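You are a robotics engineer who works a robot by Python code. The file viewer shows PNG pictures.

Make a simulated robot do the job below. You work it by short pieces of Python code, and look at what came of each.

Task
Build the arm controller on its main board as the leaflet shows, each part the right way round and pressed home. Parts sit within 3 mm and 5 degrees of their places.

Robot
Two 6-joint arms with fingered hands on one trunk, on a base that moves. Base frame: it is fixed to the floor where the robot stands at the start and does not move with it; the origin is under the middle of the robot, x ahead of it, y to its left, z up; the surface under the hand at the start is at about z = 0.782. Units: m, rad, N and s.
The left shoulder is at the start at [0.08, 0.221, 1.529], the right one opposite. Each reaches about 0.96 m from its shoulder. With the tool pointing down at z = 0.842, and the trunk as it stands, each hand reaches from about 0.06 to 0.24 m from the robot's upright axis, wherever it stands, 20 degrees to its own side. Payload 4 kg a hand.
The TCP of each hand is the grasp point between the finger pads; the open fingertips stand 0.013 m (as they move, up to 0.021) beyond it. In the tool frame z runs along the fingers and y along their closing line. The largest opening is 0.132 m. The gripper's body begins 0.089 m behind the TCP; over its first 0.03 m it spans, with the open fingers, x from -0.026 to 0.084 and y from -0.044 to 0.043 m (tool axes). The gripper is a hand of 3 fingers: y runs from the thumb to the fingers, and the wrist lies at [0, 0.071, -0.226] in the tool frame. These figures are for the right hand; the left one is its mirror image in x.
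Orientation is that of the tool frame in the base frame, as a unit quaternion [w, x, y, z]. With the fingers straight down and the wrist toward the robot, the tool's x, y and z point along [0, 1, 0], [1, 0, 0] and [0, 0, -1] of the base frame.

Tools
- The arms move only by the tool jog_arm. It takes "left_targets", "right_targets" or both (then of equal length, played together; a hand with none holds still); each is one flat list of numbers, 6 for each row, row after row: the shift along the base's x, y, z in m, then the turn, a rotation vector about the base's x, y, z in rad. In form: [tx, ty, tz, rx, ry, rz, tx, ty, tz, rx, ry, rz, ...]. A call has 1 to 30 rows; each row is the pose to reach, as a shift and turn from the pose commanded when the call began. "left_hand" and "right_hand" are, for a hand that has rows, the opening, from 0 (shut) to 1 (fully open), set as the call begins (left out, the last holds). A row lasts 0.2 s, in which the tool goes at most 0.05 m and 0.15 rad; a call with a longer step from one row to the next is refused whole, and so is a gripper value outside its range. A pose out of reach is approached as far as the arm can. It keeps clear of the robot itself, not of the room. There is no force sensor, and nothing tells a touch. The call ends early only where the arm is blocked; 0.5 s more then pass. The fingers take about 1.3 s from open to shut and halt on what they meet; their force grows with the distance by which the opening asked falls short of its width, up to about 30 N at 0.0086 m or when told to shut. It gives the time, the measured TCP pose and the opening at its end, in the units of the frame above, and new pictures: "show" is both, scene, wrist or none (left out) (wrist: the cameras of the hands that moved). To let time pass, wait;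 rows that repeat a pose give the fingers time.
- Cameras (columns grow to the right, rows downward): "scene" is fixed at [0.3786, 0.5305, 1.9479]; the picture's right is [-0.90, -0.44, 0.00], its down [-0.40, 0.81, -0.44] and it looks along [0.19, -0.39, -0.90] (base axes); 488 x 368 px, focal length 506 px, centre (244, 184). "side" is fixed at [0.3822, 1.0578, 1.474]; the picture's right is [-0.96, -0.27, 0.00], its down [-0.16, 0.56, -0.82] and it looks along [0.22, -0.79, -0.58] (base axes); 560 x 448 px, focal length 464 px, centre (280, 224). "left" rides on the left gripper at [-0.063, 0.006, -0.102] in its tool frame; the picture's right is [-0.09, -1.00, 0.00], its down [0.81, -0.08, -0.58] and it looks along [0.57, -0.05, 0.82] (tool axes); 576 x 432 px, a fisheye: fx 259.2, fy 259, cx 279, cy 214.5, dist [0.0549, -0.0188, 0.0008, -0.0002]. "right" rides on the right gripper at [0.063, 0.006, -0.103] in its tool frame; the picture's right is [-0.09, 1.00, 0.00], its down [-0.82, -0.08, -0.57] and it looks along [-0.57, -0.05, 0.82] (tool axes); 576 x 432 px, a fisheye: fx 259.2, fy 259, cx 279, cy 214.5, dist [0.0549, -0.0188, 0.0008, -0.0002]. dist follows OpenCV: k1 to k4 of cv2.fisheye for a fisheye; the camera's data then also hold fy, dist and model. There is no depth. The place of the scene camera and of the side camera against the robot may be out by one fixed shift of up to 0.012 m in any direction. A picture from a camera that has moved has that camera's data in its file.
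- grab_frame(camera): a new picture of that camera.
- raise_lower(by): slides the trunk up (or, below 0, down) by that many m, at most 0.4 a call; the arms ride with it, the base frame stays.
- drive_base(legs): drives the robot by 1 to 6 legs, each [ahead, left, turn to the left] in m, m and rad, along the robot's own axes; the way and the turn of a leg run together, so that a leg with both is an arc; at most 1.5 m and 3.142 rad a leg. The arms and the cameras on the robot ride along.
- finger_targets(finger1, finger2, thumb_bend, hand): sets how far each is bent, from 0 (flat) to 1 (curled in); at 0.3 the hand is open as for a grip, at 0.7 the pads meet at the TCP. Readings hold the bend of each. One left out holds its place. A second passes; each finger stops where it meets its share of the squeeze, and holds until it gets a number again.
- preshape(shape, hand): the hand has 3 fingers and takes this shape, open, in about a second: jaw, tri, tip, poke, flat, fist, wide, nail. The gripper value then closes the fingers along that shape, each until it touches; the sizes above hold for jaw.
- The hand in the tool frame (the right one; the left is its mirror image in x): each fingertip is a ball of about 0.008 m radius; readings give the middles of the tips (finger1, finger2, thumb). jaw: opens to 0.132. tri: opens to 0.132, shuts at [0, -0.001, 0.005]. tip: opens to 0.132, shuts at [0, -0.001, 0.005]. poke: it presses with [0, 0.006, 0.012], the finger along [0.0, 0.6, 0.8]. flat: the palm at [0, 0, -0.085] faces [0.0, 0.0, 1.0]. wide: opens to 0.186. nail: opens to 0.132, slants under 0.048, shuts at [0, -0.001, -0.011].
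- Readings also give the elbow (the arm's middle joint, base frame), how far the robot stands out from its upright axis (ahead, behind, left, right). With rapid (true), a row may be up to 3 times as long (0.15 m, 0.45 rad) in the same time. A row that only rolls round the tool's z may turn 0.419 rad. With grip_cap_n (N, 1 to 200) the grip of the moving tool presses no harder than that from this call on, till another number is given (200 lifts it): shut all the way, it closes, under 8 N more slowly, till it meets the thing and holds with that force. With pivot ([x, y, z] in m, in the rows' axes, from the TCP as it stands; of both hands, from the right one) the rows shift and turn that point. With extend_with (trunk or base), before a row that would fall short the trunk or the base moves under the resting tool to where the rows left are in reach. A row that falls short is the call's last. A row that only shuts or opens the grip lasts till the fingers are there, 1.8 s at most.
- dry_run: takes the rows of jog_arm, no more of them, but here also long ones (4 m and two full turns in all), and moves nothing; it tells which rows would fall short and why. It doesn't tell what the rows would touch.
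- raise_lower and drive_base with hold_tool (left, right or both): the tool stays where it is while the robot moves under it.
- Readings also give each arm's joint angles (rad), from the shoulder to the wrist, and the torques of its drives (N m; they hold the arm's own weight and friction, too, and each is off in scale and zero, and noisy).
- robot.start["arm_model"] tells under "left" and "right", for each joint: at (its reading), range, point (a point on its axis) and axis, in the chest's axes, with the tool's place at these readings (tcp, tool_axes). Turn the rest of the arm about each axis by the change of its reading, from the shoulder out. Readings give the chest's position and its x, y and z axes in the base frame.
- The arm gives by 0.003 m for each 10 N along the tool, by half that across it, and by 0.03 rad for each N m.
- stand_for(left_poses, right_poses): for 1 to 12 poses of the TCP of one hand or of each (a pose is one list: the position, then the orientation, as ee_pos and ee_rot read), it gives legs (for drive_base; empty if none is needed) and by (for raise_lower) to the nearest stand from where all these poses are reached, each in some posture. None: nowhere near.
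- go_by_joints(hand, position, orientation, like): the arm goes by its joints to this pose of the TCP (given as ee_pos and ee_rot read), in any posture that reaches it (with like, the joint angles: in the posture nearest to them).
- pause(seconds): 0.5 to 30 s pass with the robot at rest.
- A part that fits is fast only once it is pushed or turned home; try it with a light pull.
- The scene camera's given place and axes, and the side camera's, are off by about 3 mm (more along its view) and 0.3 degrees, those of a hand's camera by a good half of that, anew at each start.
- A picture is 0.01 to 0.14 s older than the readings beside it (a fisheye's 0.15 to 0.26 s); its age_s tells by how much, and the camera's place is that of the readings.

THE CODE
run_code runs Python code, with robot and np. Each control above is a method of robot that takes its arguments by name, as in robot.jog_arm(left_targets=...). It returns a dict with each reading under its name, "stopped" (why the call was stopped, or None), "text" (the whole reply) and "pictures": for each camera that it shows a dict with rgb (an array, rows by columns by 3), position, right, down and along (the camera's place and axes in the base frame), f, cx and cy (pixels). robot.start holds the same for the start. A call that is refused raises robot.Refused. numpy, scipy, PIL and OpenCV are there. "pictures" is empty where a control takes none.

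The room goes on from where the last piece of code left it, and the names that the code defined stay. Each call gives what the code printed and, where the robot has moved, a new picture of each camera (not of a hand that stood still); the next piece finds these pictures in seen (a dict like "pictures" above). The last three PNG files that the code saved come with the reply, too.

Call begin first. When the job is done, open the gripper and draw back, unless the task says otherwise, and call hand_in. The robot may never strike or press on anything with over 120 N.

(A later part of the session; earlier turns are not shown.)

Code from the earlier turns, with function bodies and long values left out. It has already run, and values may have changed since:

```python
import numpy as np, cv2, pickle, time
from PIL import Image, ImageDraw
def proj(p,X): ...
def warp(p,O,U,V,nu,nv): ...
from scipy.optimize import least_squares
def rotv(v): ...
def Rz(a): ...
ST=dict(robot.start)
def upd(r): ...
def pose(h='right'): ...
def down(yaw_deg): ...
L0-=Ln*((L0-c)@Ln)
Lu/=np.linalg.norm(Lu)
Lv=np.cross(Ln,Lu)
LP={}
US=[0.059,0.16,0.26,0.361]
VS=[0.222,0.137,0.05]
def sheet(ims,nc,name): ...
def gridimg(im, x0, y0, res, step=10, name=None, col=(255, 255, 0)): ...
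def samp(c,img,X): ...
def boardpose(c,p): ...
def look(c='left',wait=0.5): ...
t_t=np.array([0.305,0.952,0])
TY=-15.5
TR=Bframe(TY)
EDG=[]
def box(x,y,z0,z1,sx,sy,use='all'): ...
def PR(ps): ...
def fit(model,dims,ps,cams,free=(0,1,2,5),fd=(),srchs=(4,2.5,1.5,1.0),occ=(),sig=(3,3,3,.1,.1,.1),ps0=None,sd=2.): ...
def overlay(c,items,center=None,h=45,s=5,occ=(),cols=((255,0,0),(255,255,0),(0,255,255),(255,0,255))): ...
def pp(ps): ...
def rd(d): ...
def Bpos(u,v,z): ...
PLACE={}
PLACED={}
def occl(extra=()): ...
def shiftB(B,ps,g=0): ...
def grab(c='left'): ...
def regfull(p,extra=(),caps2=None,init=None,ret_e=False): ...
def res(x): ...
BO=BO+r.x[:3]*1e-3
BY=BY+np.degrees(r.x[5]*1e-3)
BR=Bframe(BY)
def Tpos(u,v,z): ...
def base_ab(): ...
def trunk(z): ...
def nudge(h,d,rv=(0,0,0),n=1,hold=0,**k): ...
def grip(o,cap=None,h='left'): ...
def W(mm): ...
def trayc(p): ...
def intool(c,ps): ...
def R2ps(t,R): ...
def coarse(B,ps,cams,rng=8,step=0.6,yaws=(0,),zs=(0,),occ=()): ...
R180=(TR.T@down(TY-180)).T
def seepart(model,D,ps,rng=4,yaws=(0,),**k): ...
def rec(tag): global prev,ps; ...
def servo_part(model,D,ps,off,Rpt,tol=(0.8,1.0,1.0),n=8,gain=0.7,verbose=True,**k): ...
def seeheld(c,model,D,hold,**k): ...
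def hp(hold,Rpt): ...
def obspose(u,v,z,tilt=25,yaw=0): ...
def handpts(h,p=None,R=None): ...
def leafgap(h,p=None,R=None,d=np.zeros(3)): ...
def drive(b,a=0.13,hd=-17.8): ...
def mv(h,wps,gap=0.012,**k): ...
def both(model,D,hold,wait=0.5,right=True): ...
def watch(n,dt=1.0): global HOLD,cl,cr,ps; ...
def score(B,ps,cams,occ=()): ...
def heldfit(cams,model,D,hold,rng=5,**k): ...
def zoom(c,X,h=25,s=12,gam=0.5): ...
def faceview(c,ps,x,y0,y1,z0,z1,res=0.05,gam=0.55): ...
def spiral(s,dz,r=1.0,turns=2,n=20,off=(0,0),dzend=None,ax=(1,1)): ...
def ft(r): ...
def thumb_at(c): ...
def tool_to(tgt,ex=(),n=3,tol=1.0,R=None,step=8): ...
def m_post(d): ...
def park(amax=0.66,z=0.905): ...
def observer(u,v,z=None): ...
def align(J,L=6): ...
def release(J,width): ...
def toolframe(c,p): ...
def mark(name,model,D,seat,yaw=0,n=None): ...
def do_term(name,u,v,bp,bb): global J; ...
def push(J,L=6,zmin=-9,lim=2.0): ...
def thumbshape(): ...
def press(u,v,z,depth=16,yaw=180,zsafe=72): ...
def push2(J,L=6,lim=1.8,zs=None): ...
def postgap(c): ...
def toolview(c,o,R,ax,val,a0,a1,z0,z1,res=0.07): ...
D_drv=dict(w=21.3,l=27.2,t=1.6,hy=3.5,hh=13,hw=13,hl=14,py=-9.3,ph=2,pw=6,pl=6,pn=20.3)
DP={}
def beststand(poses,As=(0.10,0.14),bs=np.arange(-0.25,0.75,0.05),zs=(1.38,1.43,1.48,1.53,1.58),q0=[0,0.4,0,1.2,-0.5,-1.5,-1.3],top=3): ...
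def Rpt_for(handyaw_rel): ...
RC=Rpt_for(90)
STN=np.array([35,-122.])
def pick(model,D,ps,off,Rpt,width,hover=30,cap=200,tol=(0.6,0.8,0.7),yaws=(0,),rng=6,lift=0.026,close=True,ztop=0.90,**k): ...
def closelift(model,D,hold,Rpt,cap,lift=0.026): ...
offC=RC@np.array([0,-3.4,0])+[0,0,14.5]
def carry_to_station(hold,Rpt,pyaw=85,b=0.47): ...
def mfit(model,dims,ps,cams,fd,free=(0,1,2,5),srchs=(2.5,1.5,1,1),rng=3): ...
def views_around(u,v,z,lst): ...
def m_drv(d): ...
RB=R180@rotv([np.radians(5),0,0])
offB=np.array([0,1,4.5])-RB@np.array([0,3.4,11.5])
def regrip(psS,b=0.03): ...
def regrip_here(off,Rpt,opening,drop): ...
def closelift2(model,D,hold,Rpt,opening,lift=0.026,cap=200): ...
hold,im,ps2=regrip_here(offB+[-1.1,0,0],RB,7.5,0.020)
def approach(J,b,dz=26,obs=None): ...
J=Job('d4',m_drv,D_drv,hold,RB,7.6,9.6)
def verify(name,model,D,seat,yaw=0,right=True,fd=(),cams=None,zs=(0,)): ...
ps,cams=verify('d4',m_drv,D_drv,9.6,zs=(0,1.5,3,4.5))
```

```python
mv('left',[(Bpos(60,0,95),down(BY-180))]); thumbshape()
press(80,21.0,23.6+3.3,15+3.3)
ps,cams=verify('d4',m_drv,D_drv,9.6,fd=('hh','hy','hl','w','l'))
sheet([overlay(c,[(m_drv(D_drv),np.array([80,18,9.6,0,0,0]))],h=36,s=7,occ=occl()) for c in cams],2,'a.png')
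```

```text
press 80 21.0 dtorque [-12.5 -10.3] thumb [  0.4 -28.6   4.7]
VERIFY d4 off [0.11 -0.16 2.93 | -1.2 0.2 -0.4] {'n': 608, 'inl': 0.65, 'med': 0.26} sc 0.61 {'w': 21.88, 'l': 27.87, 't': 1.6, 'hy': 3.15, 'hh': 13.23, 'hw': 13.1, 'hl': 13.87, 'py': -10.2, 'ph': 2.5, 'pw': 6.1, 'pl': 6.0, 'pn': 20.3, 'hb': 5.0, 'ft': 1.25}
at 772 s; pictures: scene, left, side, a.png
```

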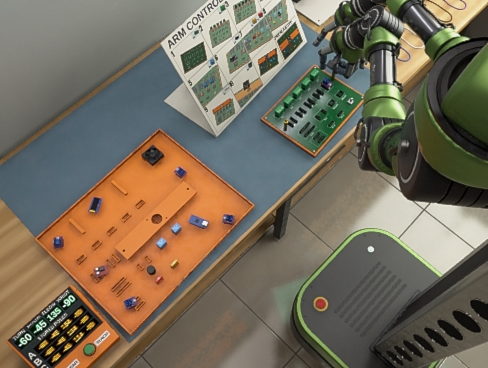

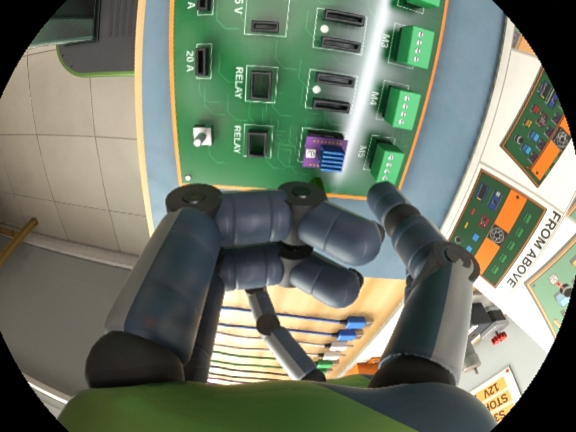

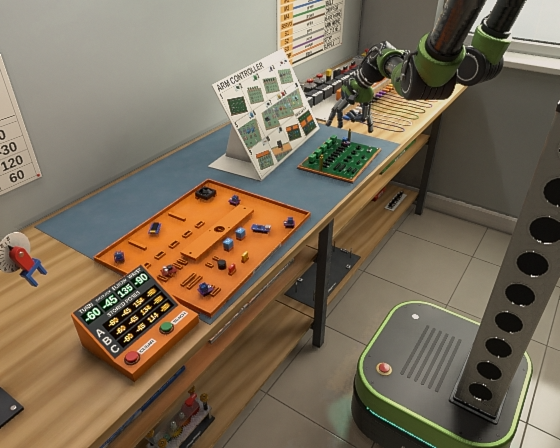

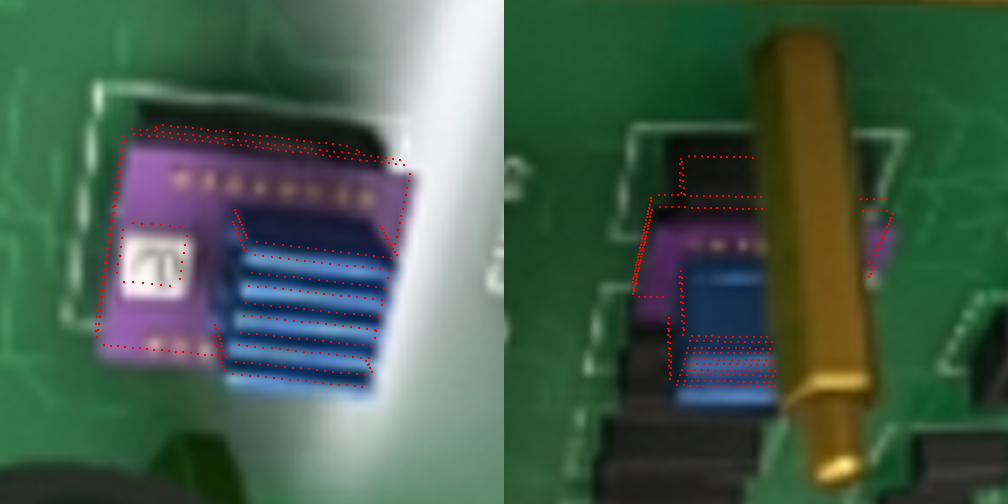

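```python
PLACED['d4']=shiftB(m_drv(D_drv)[:1]+[box(0,3.4,0,13.5,13,14)],np.array([80,18,12.4,0,0,0]))
park(); upd(robot.preshape(shape='jaw',hand='left'))
ps=DP['A'].copy(); ps[2]=9; R=TR@Rz(ps[5])@RC.T
mv('left',[(Tpos(280,-40,115),down(TY-130)),(Tpos(ps[0],ps[1],115),R)])
hold,im,ps=pick(m_drv,D_drv,ps,offC,RC,24,close=False,sig=(3,3,1.5,.1,.1,.1))
hold,im,ps2=closelift2(m_drv,D_drv,hold,RC,6.5); Image.fromarray(im).save('b.png')
p,R=pose('left'); mv('left',[(p*[1,1,0]+[0,0,0.905],R),(Tpos(280,-70,120),down(TY-130))],step=0.02,astep=0.08)
observer(80,45); mv('left',[(Bpos(40,45,112),down(BY-180)),(Bpos(95,45,104),down(BY-180))],step=0.02,astep=0.08)
cl,cr=both(m_drv,D_drv,hold); ps,d,inf=heldfit([cl,cr],m_drv,D_drv,hold,2); print(pp(ps),inf); hold=intool(cl,ps)
def partview(c,ps,ax,val,a0,a1,z0,z1,res=0.06,gam=0.55):
    a,b=np.meshgrid(np.arange(a0,a1,res),np.arange(z1,z0,-res)); X=np.stack([np.full_like(a,val),a,b] if ax==0 else [a,np.full_like(a,val),b],-1)@PR(ps).T+ps[:3]
    return gridimg((255*(samp(c,c['rgb'],X)/255.)**gam).astype(np.uint8),a0,z1,res,2)
Image.fromarray(partview(cr,ps,1,-10.2,-18,18,-16,18)).save('a.png')
```

```text
found [152.31 36.61 9.19 | 0.0 0.0 182.2] {'n': 327, 'inl': 0.88, 'med': 0.18}
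before grip [-0.56 -3.77 -14.72 | 0.6 -0.0 -0.0] [152.28 36.52 8.53 | 0.0 0.0 182.1]
0.0094 [[-0.0125, 0.0119, 0.0048], [0.012, 0.0123, 0.0052], [-0.0001, -0.0108, 0.0031]]
held [151.25 37.77 32.92 | -1.7 -3.9 -178.2] [2.21 -3.47 -14.64 | -1.2 -4.0 -0.2] {'n': 158, 'inl': 0.82, 'med': 0.19, 'sc': 0.74} 0.0085 [[-0.0122, 0.0111, 0.0049], [0.0112, 0.0103, 0.0054], [0.0003, -0.0123, 0.0044]]
[100.84 46.82 87.47 | -9.6 -3.5 95.2] {'n': 260, 'inl': 0.71, 'med': 0.22, 'sc': 0.64}
at 803 s; pictures: scene, right, left, side, b.png, a.png
```

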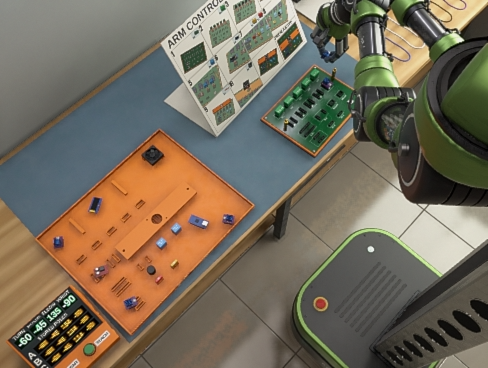

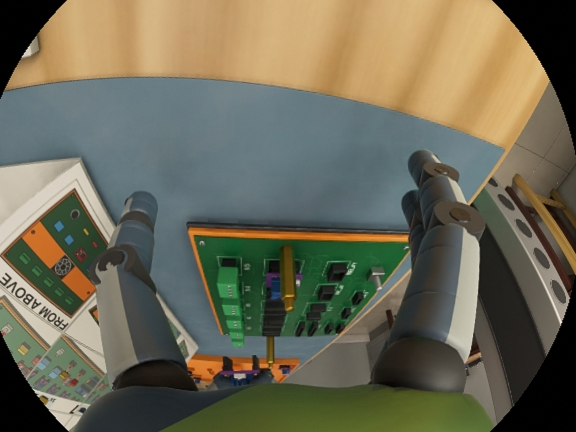

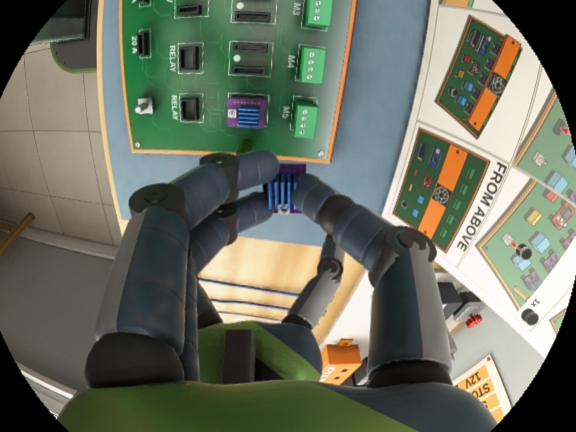

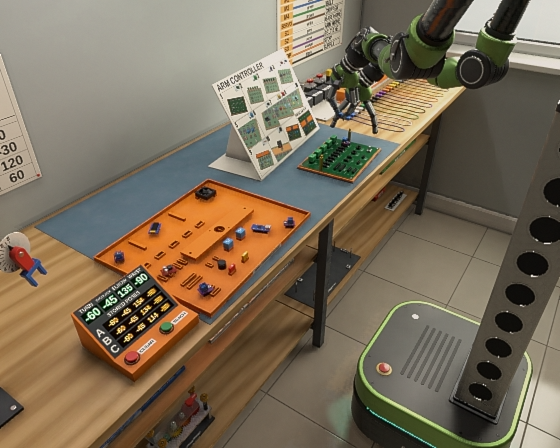

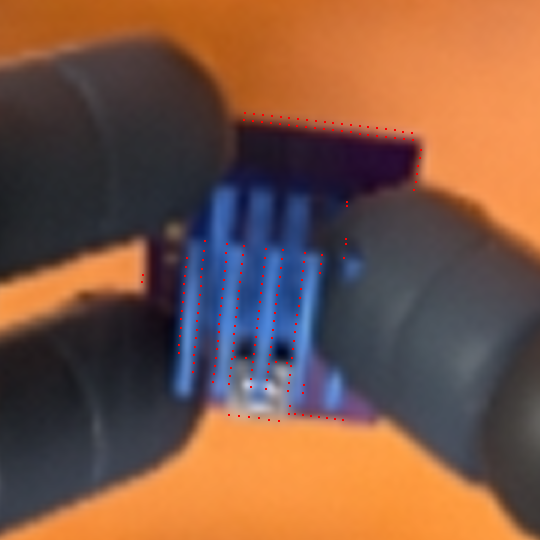

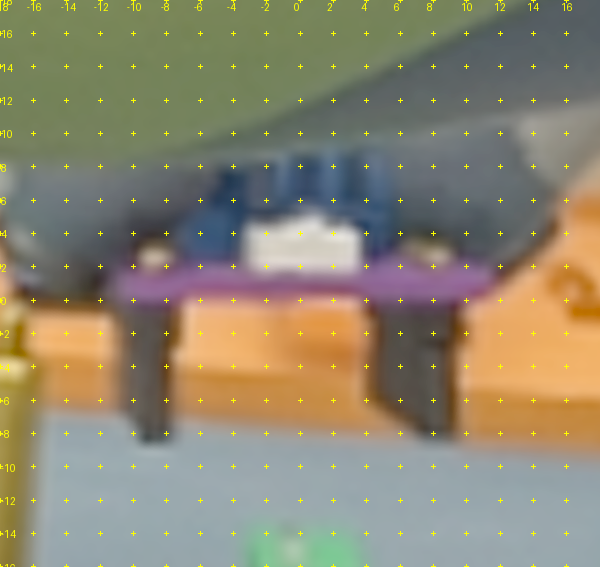

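```python
def panel2(i,j,x0,y0,x1,y1,s=4):
    res=0.00015/s
    return warp(LP[(i,j)],L0+Lu*(US[i]-0.053+x0*0.00015)+Lv*(VS[j]+0.046-y0*0.00015),Lu*res,-Lv*res,int((x1-x0)*s),int((y1-y0)*s))
A_=np.array([[3.525,0.956,0],[0.704,-2.64,-2.425]])
def drawb(im,B,org,x0,y0,s,col):
    for b in B:
        for a,d,ax in EDG:
            if a[1]>0 and ax!=1 and a[2]<0: continue
            p=[(org+A_@(b['c']+b['h']*(a+t*d))-[x0,y0])*s for t in(-1,1)]
            cv2.line(im,tuple(p[0].round().astype(int)),tuple(p[1].round().astype(int)),col,1)
x0,y0,x1,y1=230,150,600,400
im=panel2(3,1,x0,y0,x1,y1); im0=im.copy()
org=np.array([1178-706,885-613])-A_@[91.9,6,0]
drawb(im,[box(80+s*8.65,18,0,8,6.5,24) for s in(-1,1)]+[box(40,-28.1,0,8,18,13)],org,x0,y0,4,(255,255,0)); drawb(im,[box(80,18,11,12.6,22,28)],org,x0,y0,4,(255,0,0))
Image.fromarray(im).save('a.png')
```

```text
at 803 s; pictures: a.png
```

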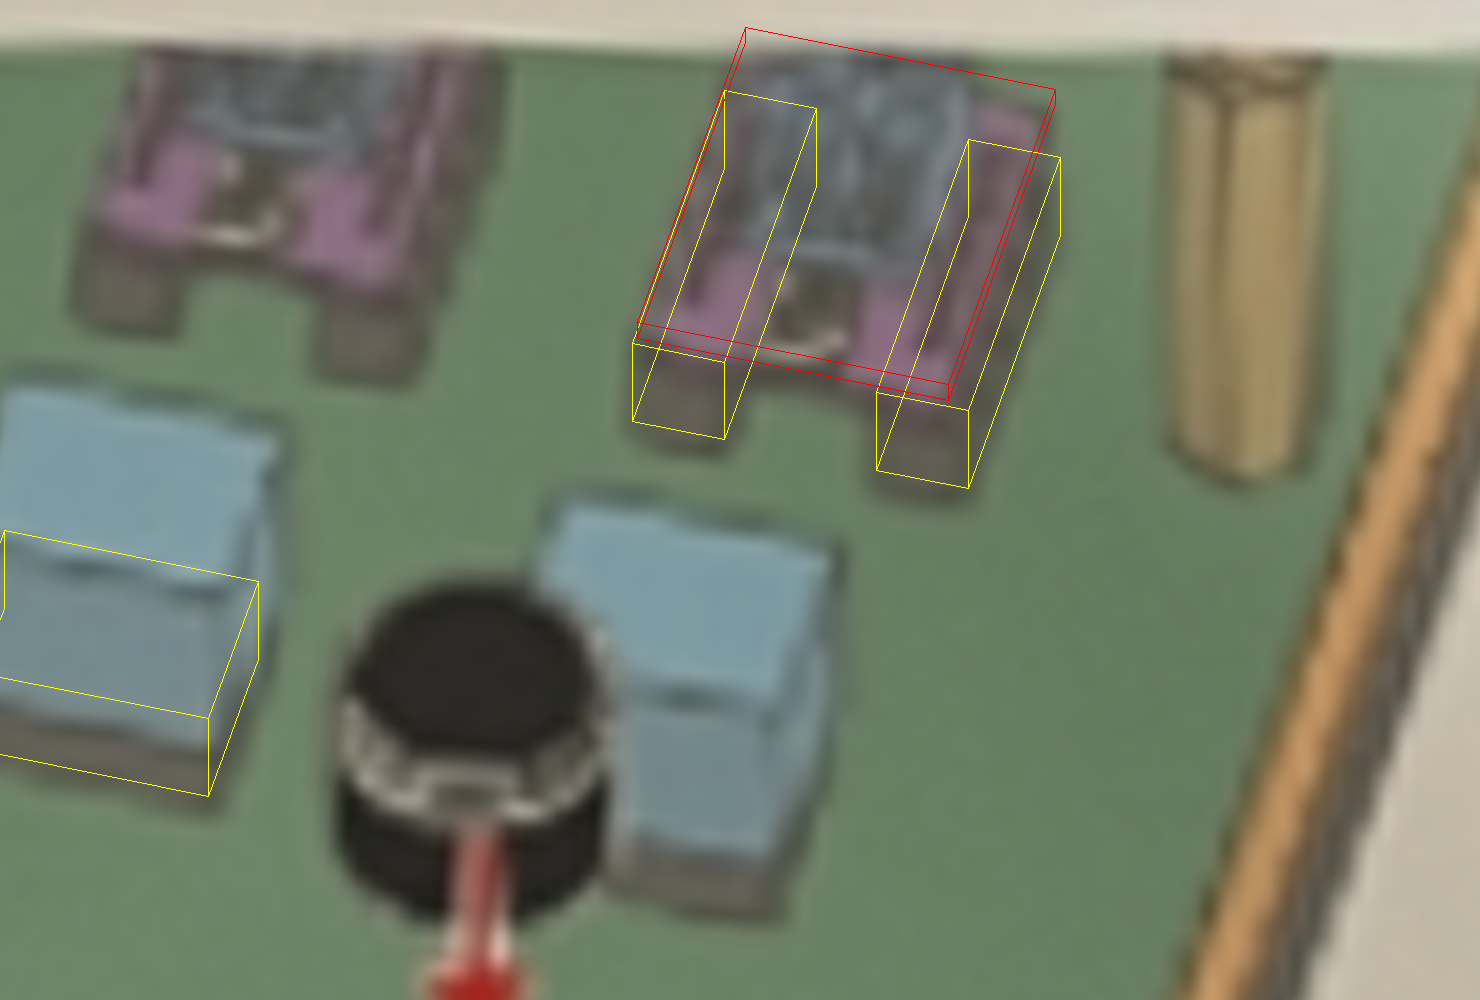

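```python
D_drv.update(pl=8.8,hh=13.6,hy=3.3); SEAT_D=12.4
def carry_to_station(hold,Rpt,pyaw=85,b=0.47):
    p,R=pose('left'); R2=TR@Rz(np.radians(pyaw))@hold[1].T
    a0,b0,_=base_ab(); st=Tpos(*STN,115)
    mv('left',[(p*[1,1,0]+[0,0,0.90],R)],step=0.015)
    mv('left',[(st-t_t*(b-b0),R2)],step=0.02,astep=0.08); park()
    if abs(b-b0)>0.025: drive(b)
    mv('left',[(st,R2),(Tpos(*STN,9.6+14.5+14),R2)],step=0.015)
    c=trayc(look()); ps2,d,inf=heldfit([c],m_drv,D_drv,hold,3,sig=(2,2,1,.06,.06,.06)); print(pp(ps2),inf,ST['left_grip_width']); assert inf['inl']>0.4
    nudge('left',[0,0,(8.8-ps2[2])/1000],n=7); grip(W(24)); upd(robot.pause(seconds=0.5)); nudge('left',[0,0,0.03],n=4)
    p0=ps2.copy(); p0[2:5]=(9.5,0,0)
    c,ps,inf=seepart(m_drv,D_drv,p0,4,(-9,-6,-3,0,3,6,9),sig=(3,3,2,.1,.1,.1)); print('set down',pp(ps),inf); assert inf['inl']>0.6
    return ps
def regrip(psS,b):
    park(); drive(b); p0=psS.copy(); p0[2]=9.5
    hold,im,ps=pick(m_drv,D_drv,p0,offB+[-0.8,0,0],RB,25,close=False,tol=(0.4,0.8,0.7),sig=(3,3,1.5,.1,.1,.1))
    return closelift2(m_drv,D_drv,hold,RB,7.5)
psS=carry_to_station(hold,RC); hold,im,ps2=regrip(psS,0.03); Image.fromarray(im).save('b.png')
assert ps2[2]>25
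J=Job('d3',m_drv,D_drv,hold,RB,10.4,SEAT_D); approach(J,0.03,dz=24,obs=(40,62)); align(J); J.show(sc=6)
```

```text
base [  0.137   0.466 -18.163] None
[37.03 -120.08 20.87 | 2.6 -0.4 86.3] {'n': 161, 'inl': 0.83, 'med': 0.21, 'sc': 0.74} 0.0078
set down [37.13 -121.98 8.05 | 0.0 0.0 90.9] {'n': 376, 'inl': 0.94, 'med': 0.17}
base [  0.127   0.03  -17.934] None
found [36.50 -122.87 7.64 | 0.0 0.0 91.4] {'n': 352, 'inl': 0.85, 'med': 0.21}
before grip [-0.72 -4.81 -15.82 | 0.1 0.2 -0.2] [37.51 -120.67 6.52 | 0.0 0.0 91.4]
0.0122 [[-0.0117, 0.0132, 0.0054], [0.0121, 0.0118, 0.0042], [-0.0003, -0.0109, 0.0036]]
held [39.04 -121.52 34.10 | 1.2 -0.9 84.8] [-0.70 -6.08 -15.71 | 1.3 -0.7 -6.7] {'n': 172, 'inl': 0.89, 'med': 0.13, 'sc': 0.83} 0.0101 [[-0.0122, 0.0137, 0.0045], [0.0121, 0.009, 0.0032], [0.0002, -0.0101, 0.0029]]
  d3 tip err [-3.13  1.82] dz 26.85 ang [-1.4  1.6 -2.2] | cmd err [-3.13  1.82] dz 26.9| inl 0.77 hold [-1.85 -5.76 -14.30 | -0.1 0.9 -9.0]
  d3 tip err [ 0.1  -0.69] dz 12.34 ang [-0.7  1.3 -0. ] | cmd err [ 0.1  -0.69] dz 12.3| inl 0.70 hold [-2.13 -5.85 -14.17 | -0.8 1.7 -8.9]
  d3 tip err [0.56 0.6 ] dz 9.40 ang [ 1.  -0.2  0.1] | cmd err [0.28 0.3 ] dz 9.4| inl 0.73 hold [-1.67 -5.82 -14.52 | 0.5 0.6 -8.8]
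  d3 tip err [0.12 0.07] dz 10.68 ang [ 0.5 -0.6  0.1] | cmd err [0.04 0.02] dz 10.8| inl 0.72 hold [-1.68 -5.82 -14.48 | 0.4 0.6 -8.8]
at 851 s; pictures: scene, right, left, side, b.png, a.png
```

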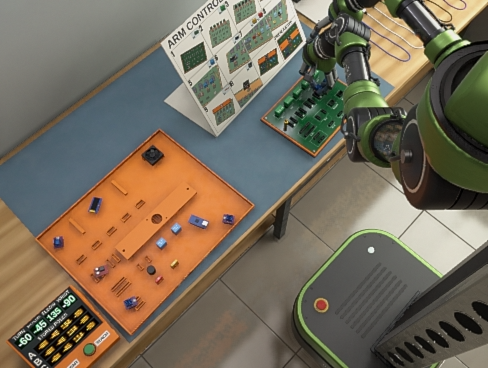

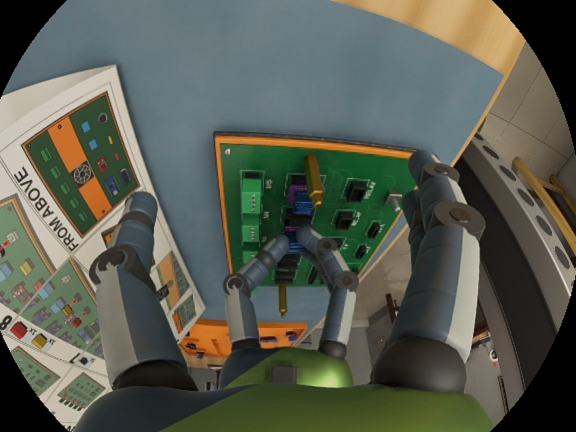

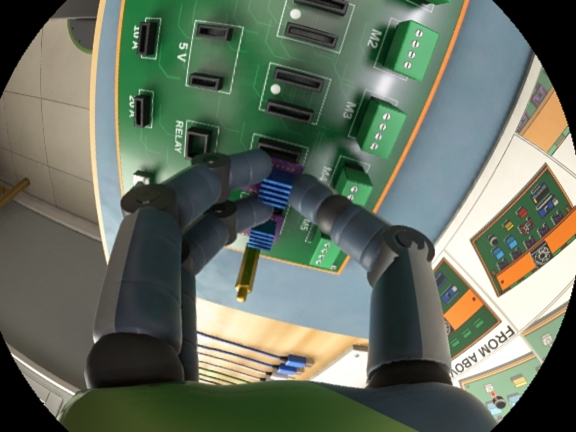

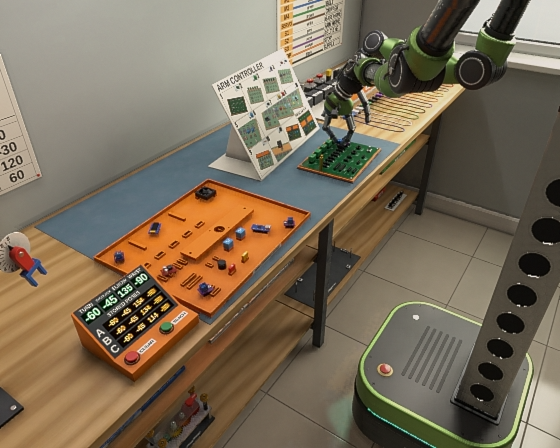

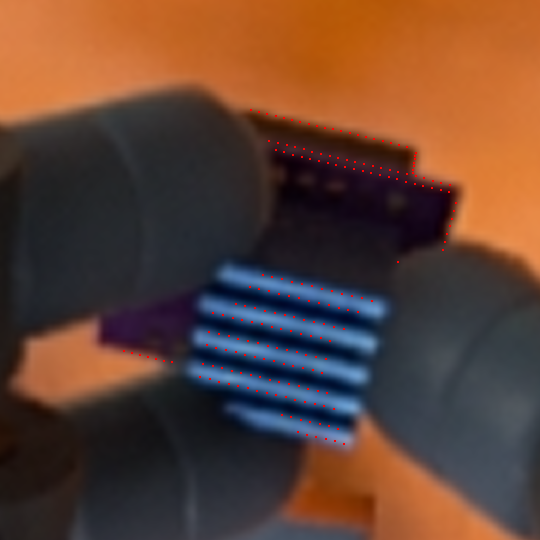

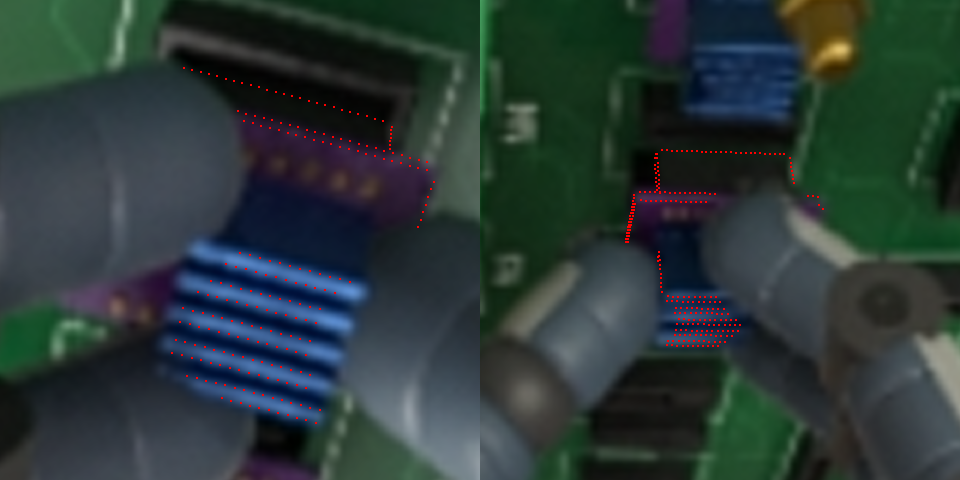

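```python
def mark_d(n): PLACED[n]=shiftB(m_drv(D_drv)[:1]+[box(0,3.4,0,13.5,13,14)],np.array([*PLACE[n],SEAT_D,0,0,0]))
def finish_d(J):
    ok=push2(J,zs=(3.5,0.5,-2.5),lim=1.8); print('in',ok)
    if not ok: J.show(sc=6); return False
    J.cmd(J.dz-0.5,step=2); grip(W(17)); upd(robot.pause(seconds=0.5)); nudge('left',[0,0,0.024],n=6); nudge('left',[0,0,0.03],n=2)
    ps,cams=verify(J.name,m_drv,D_drv,SEAT_D,zs=(0,2,4)); mark_d(J.name)
    sheet([overlay(c,[(m_drv(D_drv),ps)],h=32,s=6) for c in cams],2,'a.png'); return ps
res_d={}; res_d['d3']=finish_d(J)
```

```text
d3 tip err [-0.38  0.33] dz 3.10 ang [ 0.7 -0.1  0.7] | cmd err [0. 0.] dz 3.5| inl 0.76 hold [-1.85 -5.87 -14.56 | 0.6 1.0 -8.2]
  d3 tip err [1.   0.23] dz 0.22 ang [ 0.4 -2.   0.7] | cmd err [0. 0.] dz 0.5| inl 0.70 hold [-1.30 -6.01 -14.66 | 0.4 -0.9 -8.2]
in True
VERIFY d3 off [0.12 0.00 0.28 | 0.6 -0.5 0.3] {'n': 691, 'inl': 0.71, 'med': 0.26} sc 0.65
at 861 s; pictures: scene, left, side, a.png
```

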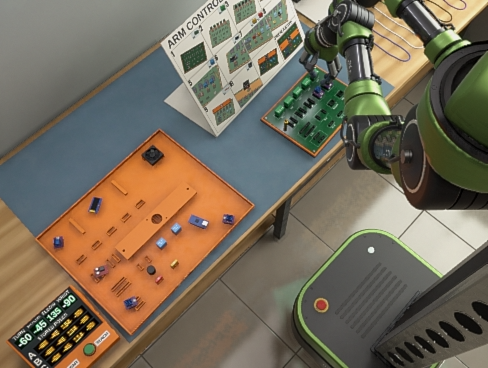

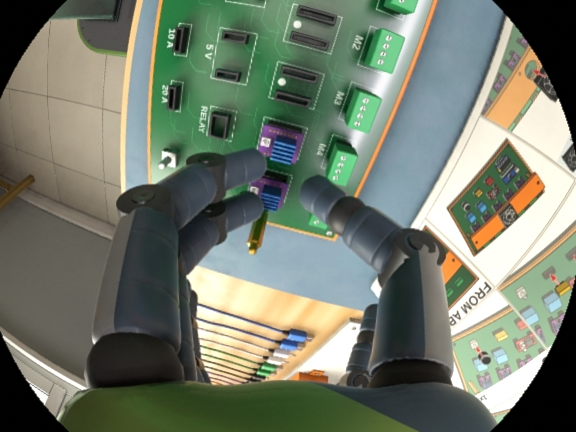

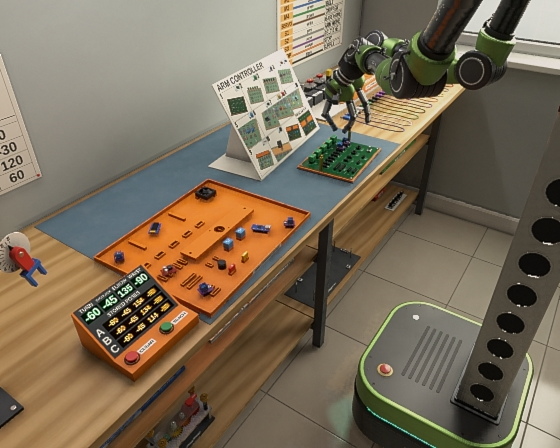

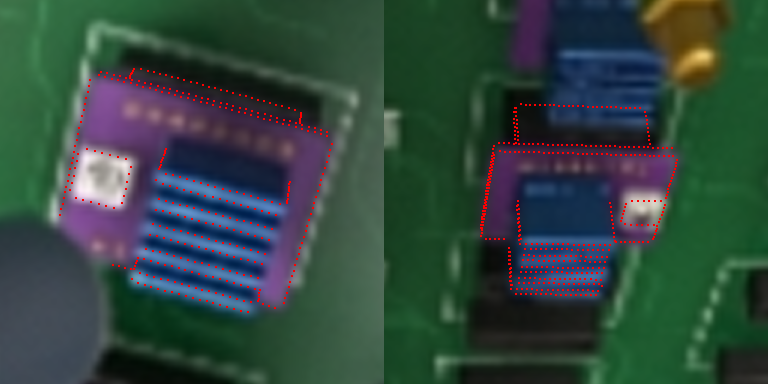

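```python
def pulltest(name,model,D,seat,off,Rpt,wopen,wgrip,cap=200,n=2):
    R=Rpt.T; o=np.array([*PLACE[name],seat])-R@off
    p,R0=pose('left'); mv('left',[(p*[1,1,0]+[0,0,max(p[2],Bpos(0,0,75)[2])],R0),(Bpos(o[0],o[1],75),BR@R),(Bpos(*(o+[0,0,18])),BR@R)],step=0.02,hand=W(wopen))
    tool_to(o+[0,0,16],n=2,R=R,tol=0.6); tool_to(o,n=3,R=R,tol=0.6,step=4)
    grip(W(wgrip),cap); upd(robot.pause(seconds=0.5))
    for i in range(n+1):
        if i: nudge('left',[0,0,0.002],n=2)
        ps,cams=verify(name,model,D,seat,zs=(0,2,4)[:i+1]); print('   tool z %.1f'%toolframe(cams[0],cams[0]['raw'])[0][2],np.array(ST['left_joint torques'])[[1,3]],ST['left_grip_width'])
    nudge('left',[0,0,-0.002*n],n=3); grip(W(wopen),200); upd(robot.pause(seconds=0.5)); nudge('left',[0,0,0.024],n=6); nudge('left',[0,0,0.02],n=2)
pulltest('d3',m_drv,D_drv,SEAT_D,offB+[-0.8,0,-1],RB,18,9)
observer(80,62)
pulltest('d4',m_drv,D_drv,SEAT_D,offB+[-0.8,0,-1],RB,18,9)
```

```text
VERIFY d3 off [-0.05 -0.03 1.42 | 2.3 -0.4 -0.6] {'n': 295, 'inl': 0.79, 'med': 0.25} sc 0.61 
   tool z 27.6 [15.94  6.02] 0.013
VERIFY d3 off [0.06 -0.40 1.24 | 0.2 -0.4 -1.2] {'n': 255, 'inl': 0.64, 'med': 0.26} sc 0.56 
   tool z 28.1 [16.75  6.77] 0.0129
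VERIFY d3 off [0.10 0.12 4.51 | 0.8 -0.1 -0.6] {'n': 280, 'inl': 0.73, 'med': 0.25} sc 0.60 
   tool z 31.3 [18.28  7.01] 0.0124
STOPPED stopped in row 4 (left hand): the arm was blocked; the commanded pose is now the measured one
VERIFY d4 off [0.77 -0.49 -0.64 | -0.6 -1.3 -0.3] {'n': 381, 'inl': 0.65, 'med': 0.18} sc 0.49 
   tool z 31.8 [13.72  3.16] 0.0216
VERIFY d4 off [0.29 -0.20 0.52 | -0.0 -1.8 -0.2] {'n': 390, 'inl': 0.67, 'med': 0.22} sc 0.51 
   tool z 32.0 [15.7   4.48] 0.0212
VERIFY d4 off [0.30 -0.07 0.46 | 0.8 -1.8 -0.3] {'n': 385, 'inl': 0.65, 'med': 0.23} sc 0.46 
   tool z 32.5 [17.13  5.46] 0.0209
at 918 s; pictures: scene, right, left, side
```

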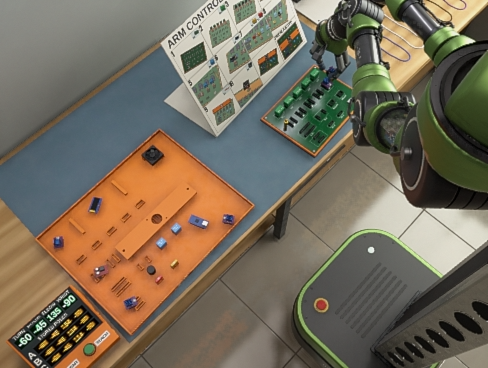

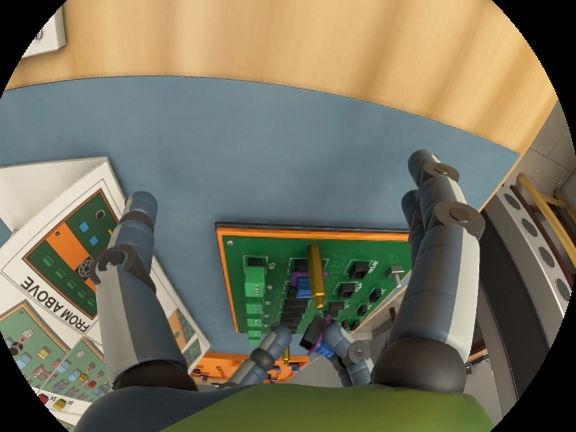

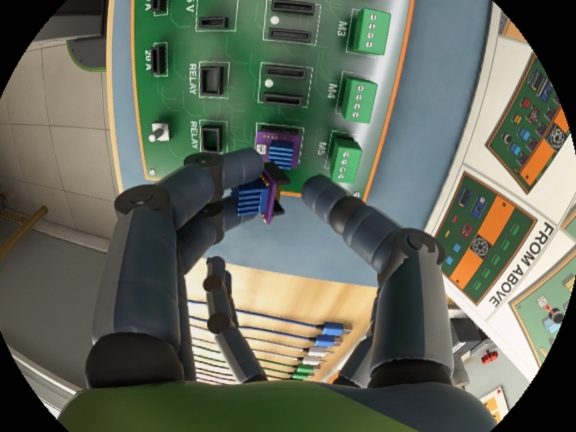

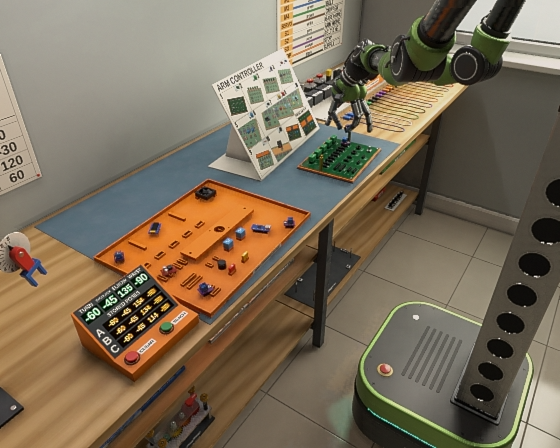

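```python
PLACED.pop('d3',None)
cl=regfull(grab('left')); cr=regfull(grab('right')); o,R=toolframe(cl,cl['raw']); print(o,ST['left_fingertips'],cl['info'],cr['info'])
print((boardpose(cl,cl['raw'])[0]-BO)*1000)
X=o+R@[0,10,3]
sheet([zoom(cl,X,50,7,0.7),zoom(cr,X,50,7,0.7)],2,'a.png'); print(proj(cl,X),proj(cr,X))
```

```text
[81.8767 23.9215 68.2184] [[-0.0113, 0.0168, 0.0055], [0.0122, 0.018, 0.0051], [0.0001, -0.0181, 0.0043]] np 10 nl 433 ne 320 med 0.14 np 6 nl 322 ne 391 med 0.18
[ 0.3726 -0.777  -0.7977]
[258.4622 192.5502] [319.3161 341.6799]
at 918 s; pictures: a.png
```

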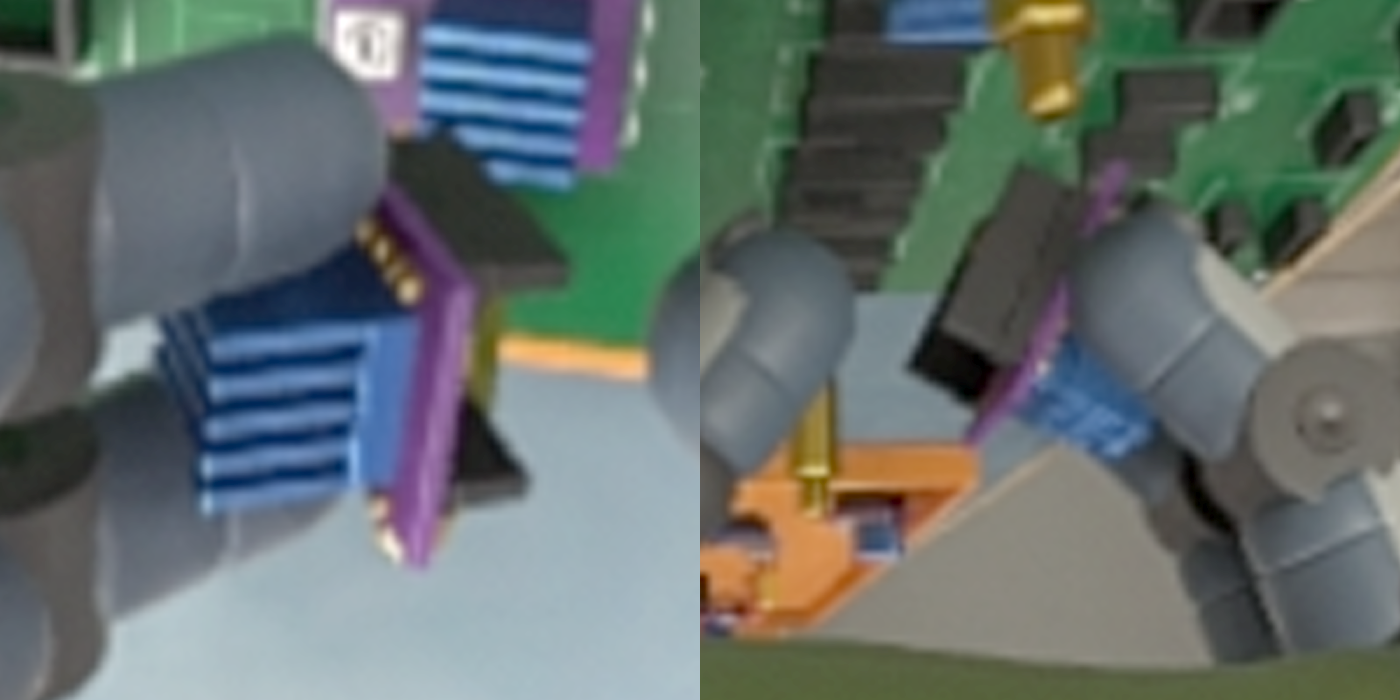

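```python
def zpx(c,X,h,s,q): return proj(c,X)+(np.array(q,float)-h*s)/s
obsL=[((-11,14,0),(445,288)),((11,14,0),(400,562)),((-6.5,10.4,13.6),(212,335)),((6.5,10.4,13.6),(203,512)),((-8.65,10.15,-10.4),(565,275)),((8.65,10.15,-10.4),(525,485))]
obsR=[((11,-14,0),(425,165)),((11,14,0),(275,435)),((10,-10.15,-10.4),(322,165)),((10,10.15,-10.4),(228,335))]
def res(x): return np.concatenate([proj(c,x[:3]+PR(x)@np.array(P_))-zpx(c,X,50,7,q) for c,ob in((cl,obsL),(cr,obsR)) for P_,q in ob])
r=least_squares(res,np.r_[X,1.0,0,0]); print(pp(r.x),np.abs(r.fun).max())
cr['caps']=cr['caps']+cl['caps']
ps,d,inf=fit(m_drv,D_drv,r.x,[cl,cr],free=(0,1,2,3,4,5),srchs=(2,1.3,1)); print(pp(ps),inf)
tips=[o+R@t*1000 for t in cl['raw']['tips']]; print('tips in part',[(PR(ps).T@(t-ps[:3])).round(1) for t in tips])
ims=[overlay(c,[(m_drv(D_drv),ps)],h=40,s=5) for c in(cl,cr)]
nudge('left',BR@np.array([-0.040,0.0,0.004]),n=8)
nudge('left',[0,0,0]); 
for w in (35,55):
    nudge('left',BR@np.array([0,0.009,0]),n=3,left_hand=W(w)); upd(robot.pause(seconds=0.5))
cl=regfull(look('left')); cr=regfull(grab('right'),caps2=cl['caps']); o,R=toolframe(cl,cl['raw']); X=o+R@(cl['raw']['tips'][:2].mean(0)*1000); print(X,ST['left_bend'])
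ims+=[zoom(cl,X,40,5,0.7),zoom(cr,X,40,5,0.7)]; sheet(ims,4,'a.png')
```

```text
[81.89 13.55 62.75 | 62.1 -1.7 0.0] 6.174368777528855
[82.69 13.43 61.47 | 62.5 -0.5 -2.8] {'n': 463, 'inl': 0.7, 'med': 0.24}
tips in part [array([-11.6,  -1.2,   7.7]), array([12. , -0.6,  7.7]), array([ -2.3,  14. , -24.4])]
[41.0386  7.2308 71.09  ] [0.54, 0.54, 0.53]
at 926 s; pictures: scene, left, side, a.png
```

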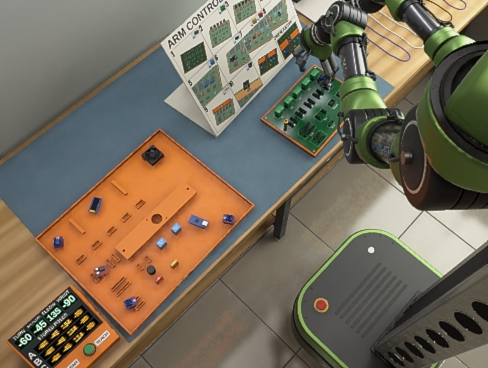

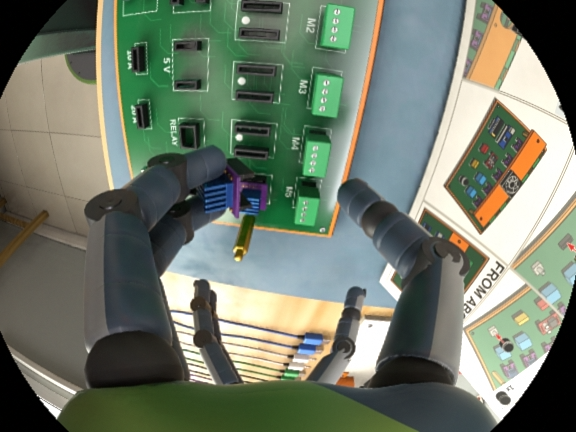

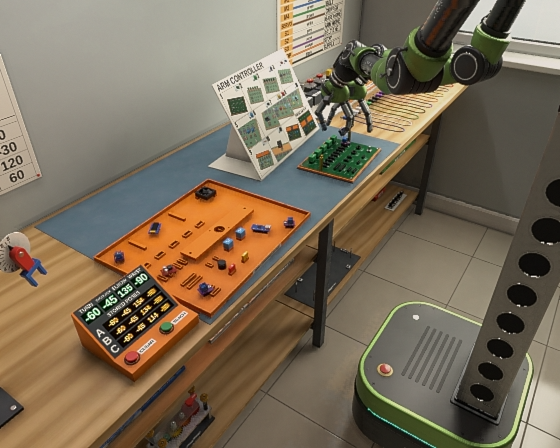

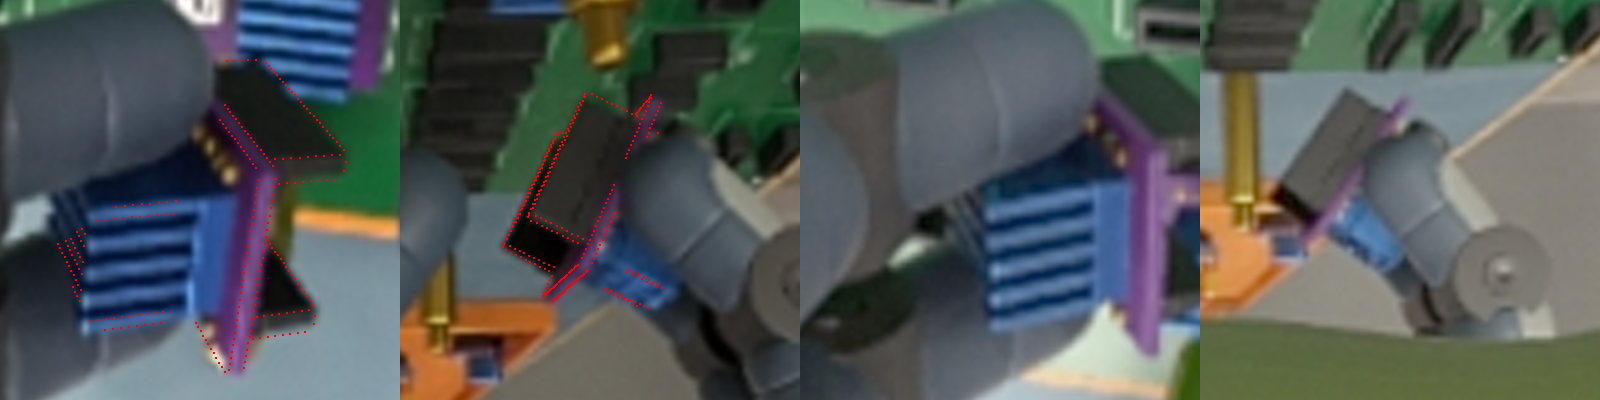

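```python
def wedgefit(rx0,rxs=np.arange(-12,13,4)):
    cl=regfull(look('left')); cr=regfull(grab('right'),caps2=cl['caps']); o,R=toolframe(cl,cl['raw']); X=o+R@(cl['raw']['tips'][:2].mean(0)*1000); best=None
    for rx in rx0+rxs:
        Rp=rotv([np.radians(rx),0,0]); p0=R2ps(X-Rp@[0,-1,7.7],Rp); p0=coarse(m_drv(D_drv),p0,[cl,cr],2,0.5,zs=(-1,0,1))
        r=fit(m_drv,D_drv,p0,[cl,cr],free=(0,1,2,3,4,5),srchs=(2,1.3,1),occ=occl()); s=score(m_drv(D_drv),r[0],[cl,cr],occl())
        if best is None or s>best[0]: best=(s,r)
    ps=best[1][0]; print(pp(ps),best[1][2],round(best[0],2),'tips in part',(PR(ps).T@(X-ps[:3])).round(1),ST['left_bend'],o.round(1))
    return ps,cl,cr
for w in (80,105,132):
    nudge('left',BR@np.array([0,0.013,0]),n=4,left_hand=W(w)); upd(robot.pause(seconds=0.5))
print(leafgap('left'))
nudge('left',[0,0,-0.012],n=4)
ps,cl,cr=wedgefit(20)
sheet([overlay(c,[(m_drv(D_drv),ps)],h=40,s=6) for c in(cl,cr)],2,'a.png')
```

```text
0.025213042465154045
[42.37 9.75 52.84 | 2.3 -1.2 -2.2] {'n': 353, 'inl': 0.71, 'med': 0.25} 0.58 tips in part [ 0.9 -3.   8. ] [0.3, 0.28, 0.26] [41.6 81.3 60.9]
at 935 s; pictures: scene, left, side, a.png
```

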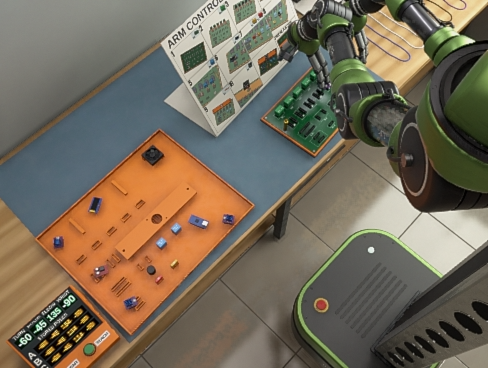

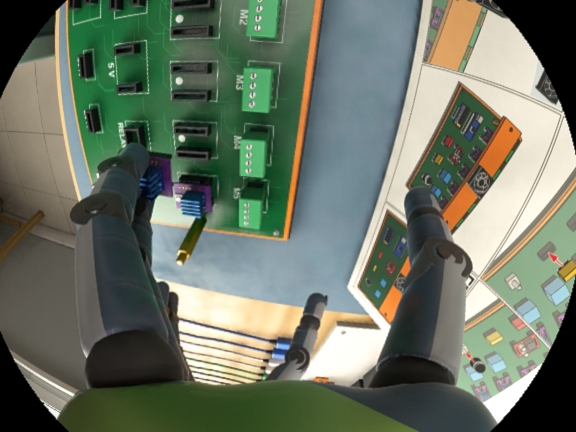

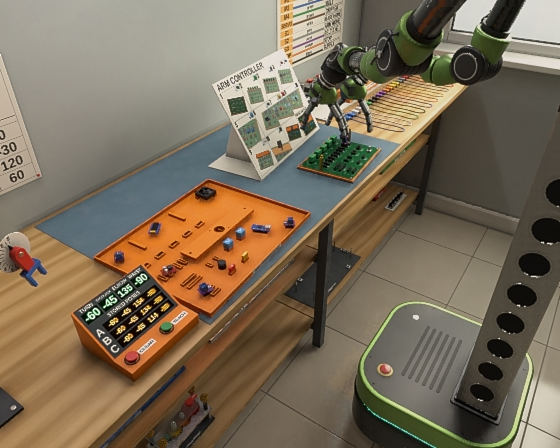

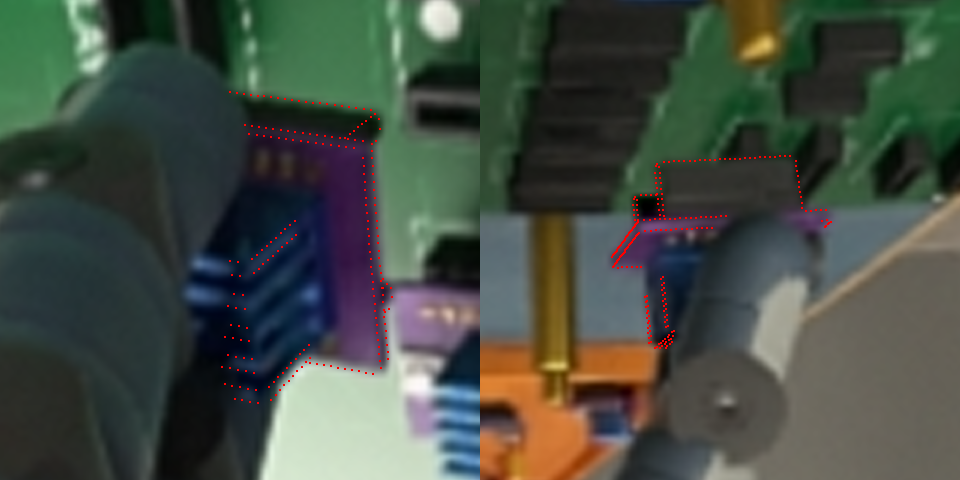

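```python
ft(upd(robot.finger_targets(thumb_bend=0.58,hand='left'))); upd(robot.pause(seconds=0.5))
J=Job('d3',m_drv,D_drv,intool(cl,ps),R180,10.4,SEAT_D); J.see(rng=2)
print(leafgap('left'),leafgap('left',d=BR@np.array([-0.002,0.008,-0.04])))
assert leafgap('left',d=BR@np.array([-0.002,0.008,-0.04]))>0.012
J.cmd(24,rot=0.7,step=3); J.cmd(12,step=3); J.n=0; J.see(); J.cmd(9,rot=0.6); J.see(); J.cmd(8,rot=0.5); J.see(); J.show(sc=6)
```

```text
fingers [0.3, 0.3, 0.57] [[-11.8, 74.1, 5.1], [11.9, 72.9, 5.8], [0.4, -35.9, 6.8]]
  d3 tip err [ 2.62 -5.87] dz 40.63 ang [ 6.3 -1.5  1.2] | cmd err [ 2.62 -5.87] dz 40.7| inl 0.72 hold [0.18 -69.54 -13.11 | 10.5 -1.1 0.7]
0.05630216976920071 0.02951153898839081
  d3 tip err [-0.07  0.21] dz 24.23 ang [ 2.2 -1.8 -0.7] | cmd err [-0.07  0.21] dz 24.2| inl 0.61 hold [0.21 -69.32 -13.17 | 10.5 -1.9 -0.3]
  d3 tip err [-0.38 -0.72] dz 23.70 ang [ 2.  -2.  -0.3] | cmd err [-0.19 -0.36] dz 16.4| inl 0.70 hold [0.23 -69.23 -13.19 | 10.8 -1.9 0.0]
  d3 tip err [-1.55 -2.25] dz 23.85 ang [ 1.7 -1.6 -0.7] | cmd err [-0.52 -0.75] dz 13.3| inl 0.62 hold [0.17 -69.26 -13.19 | 10.9 -2.0 -0.4]
at 943 s; pictures: scene, left, side, a.png
```

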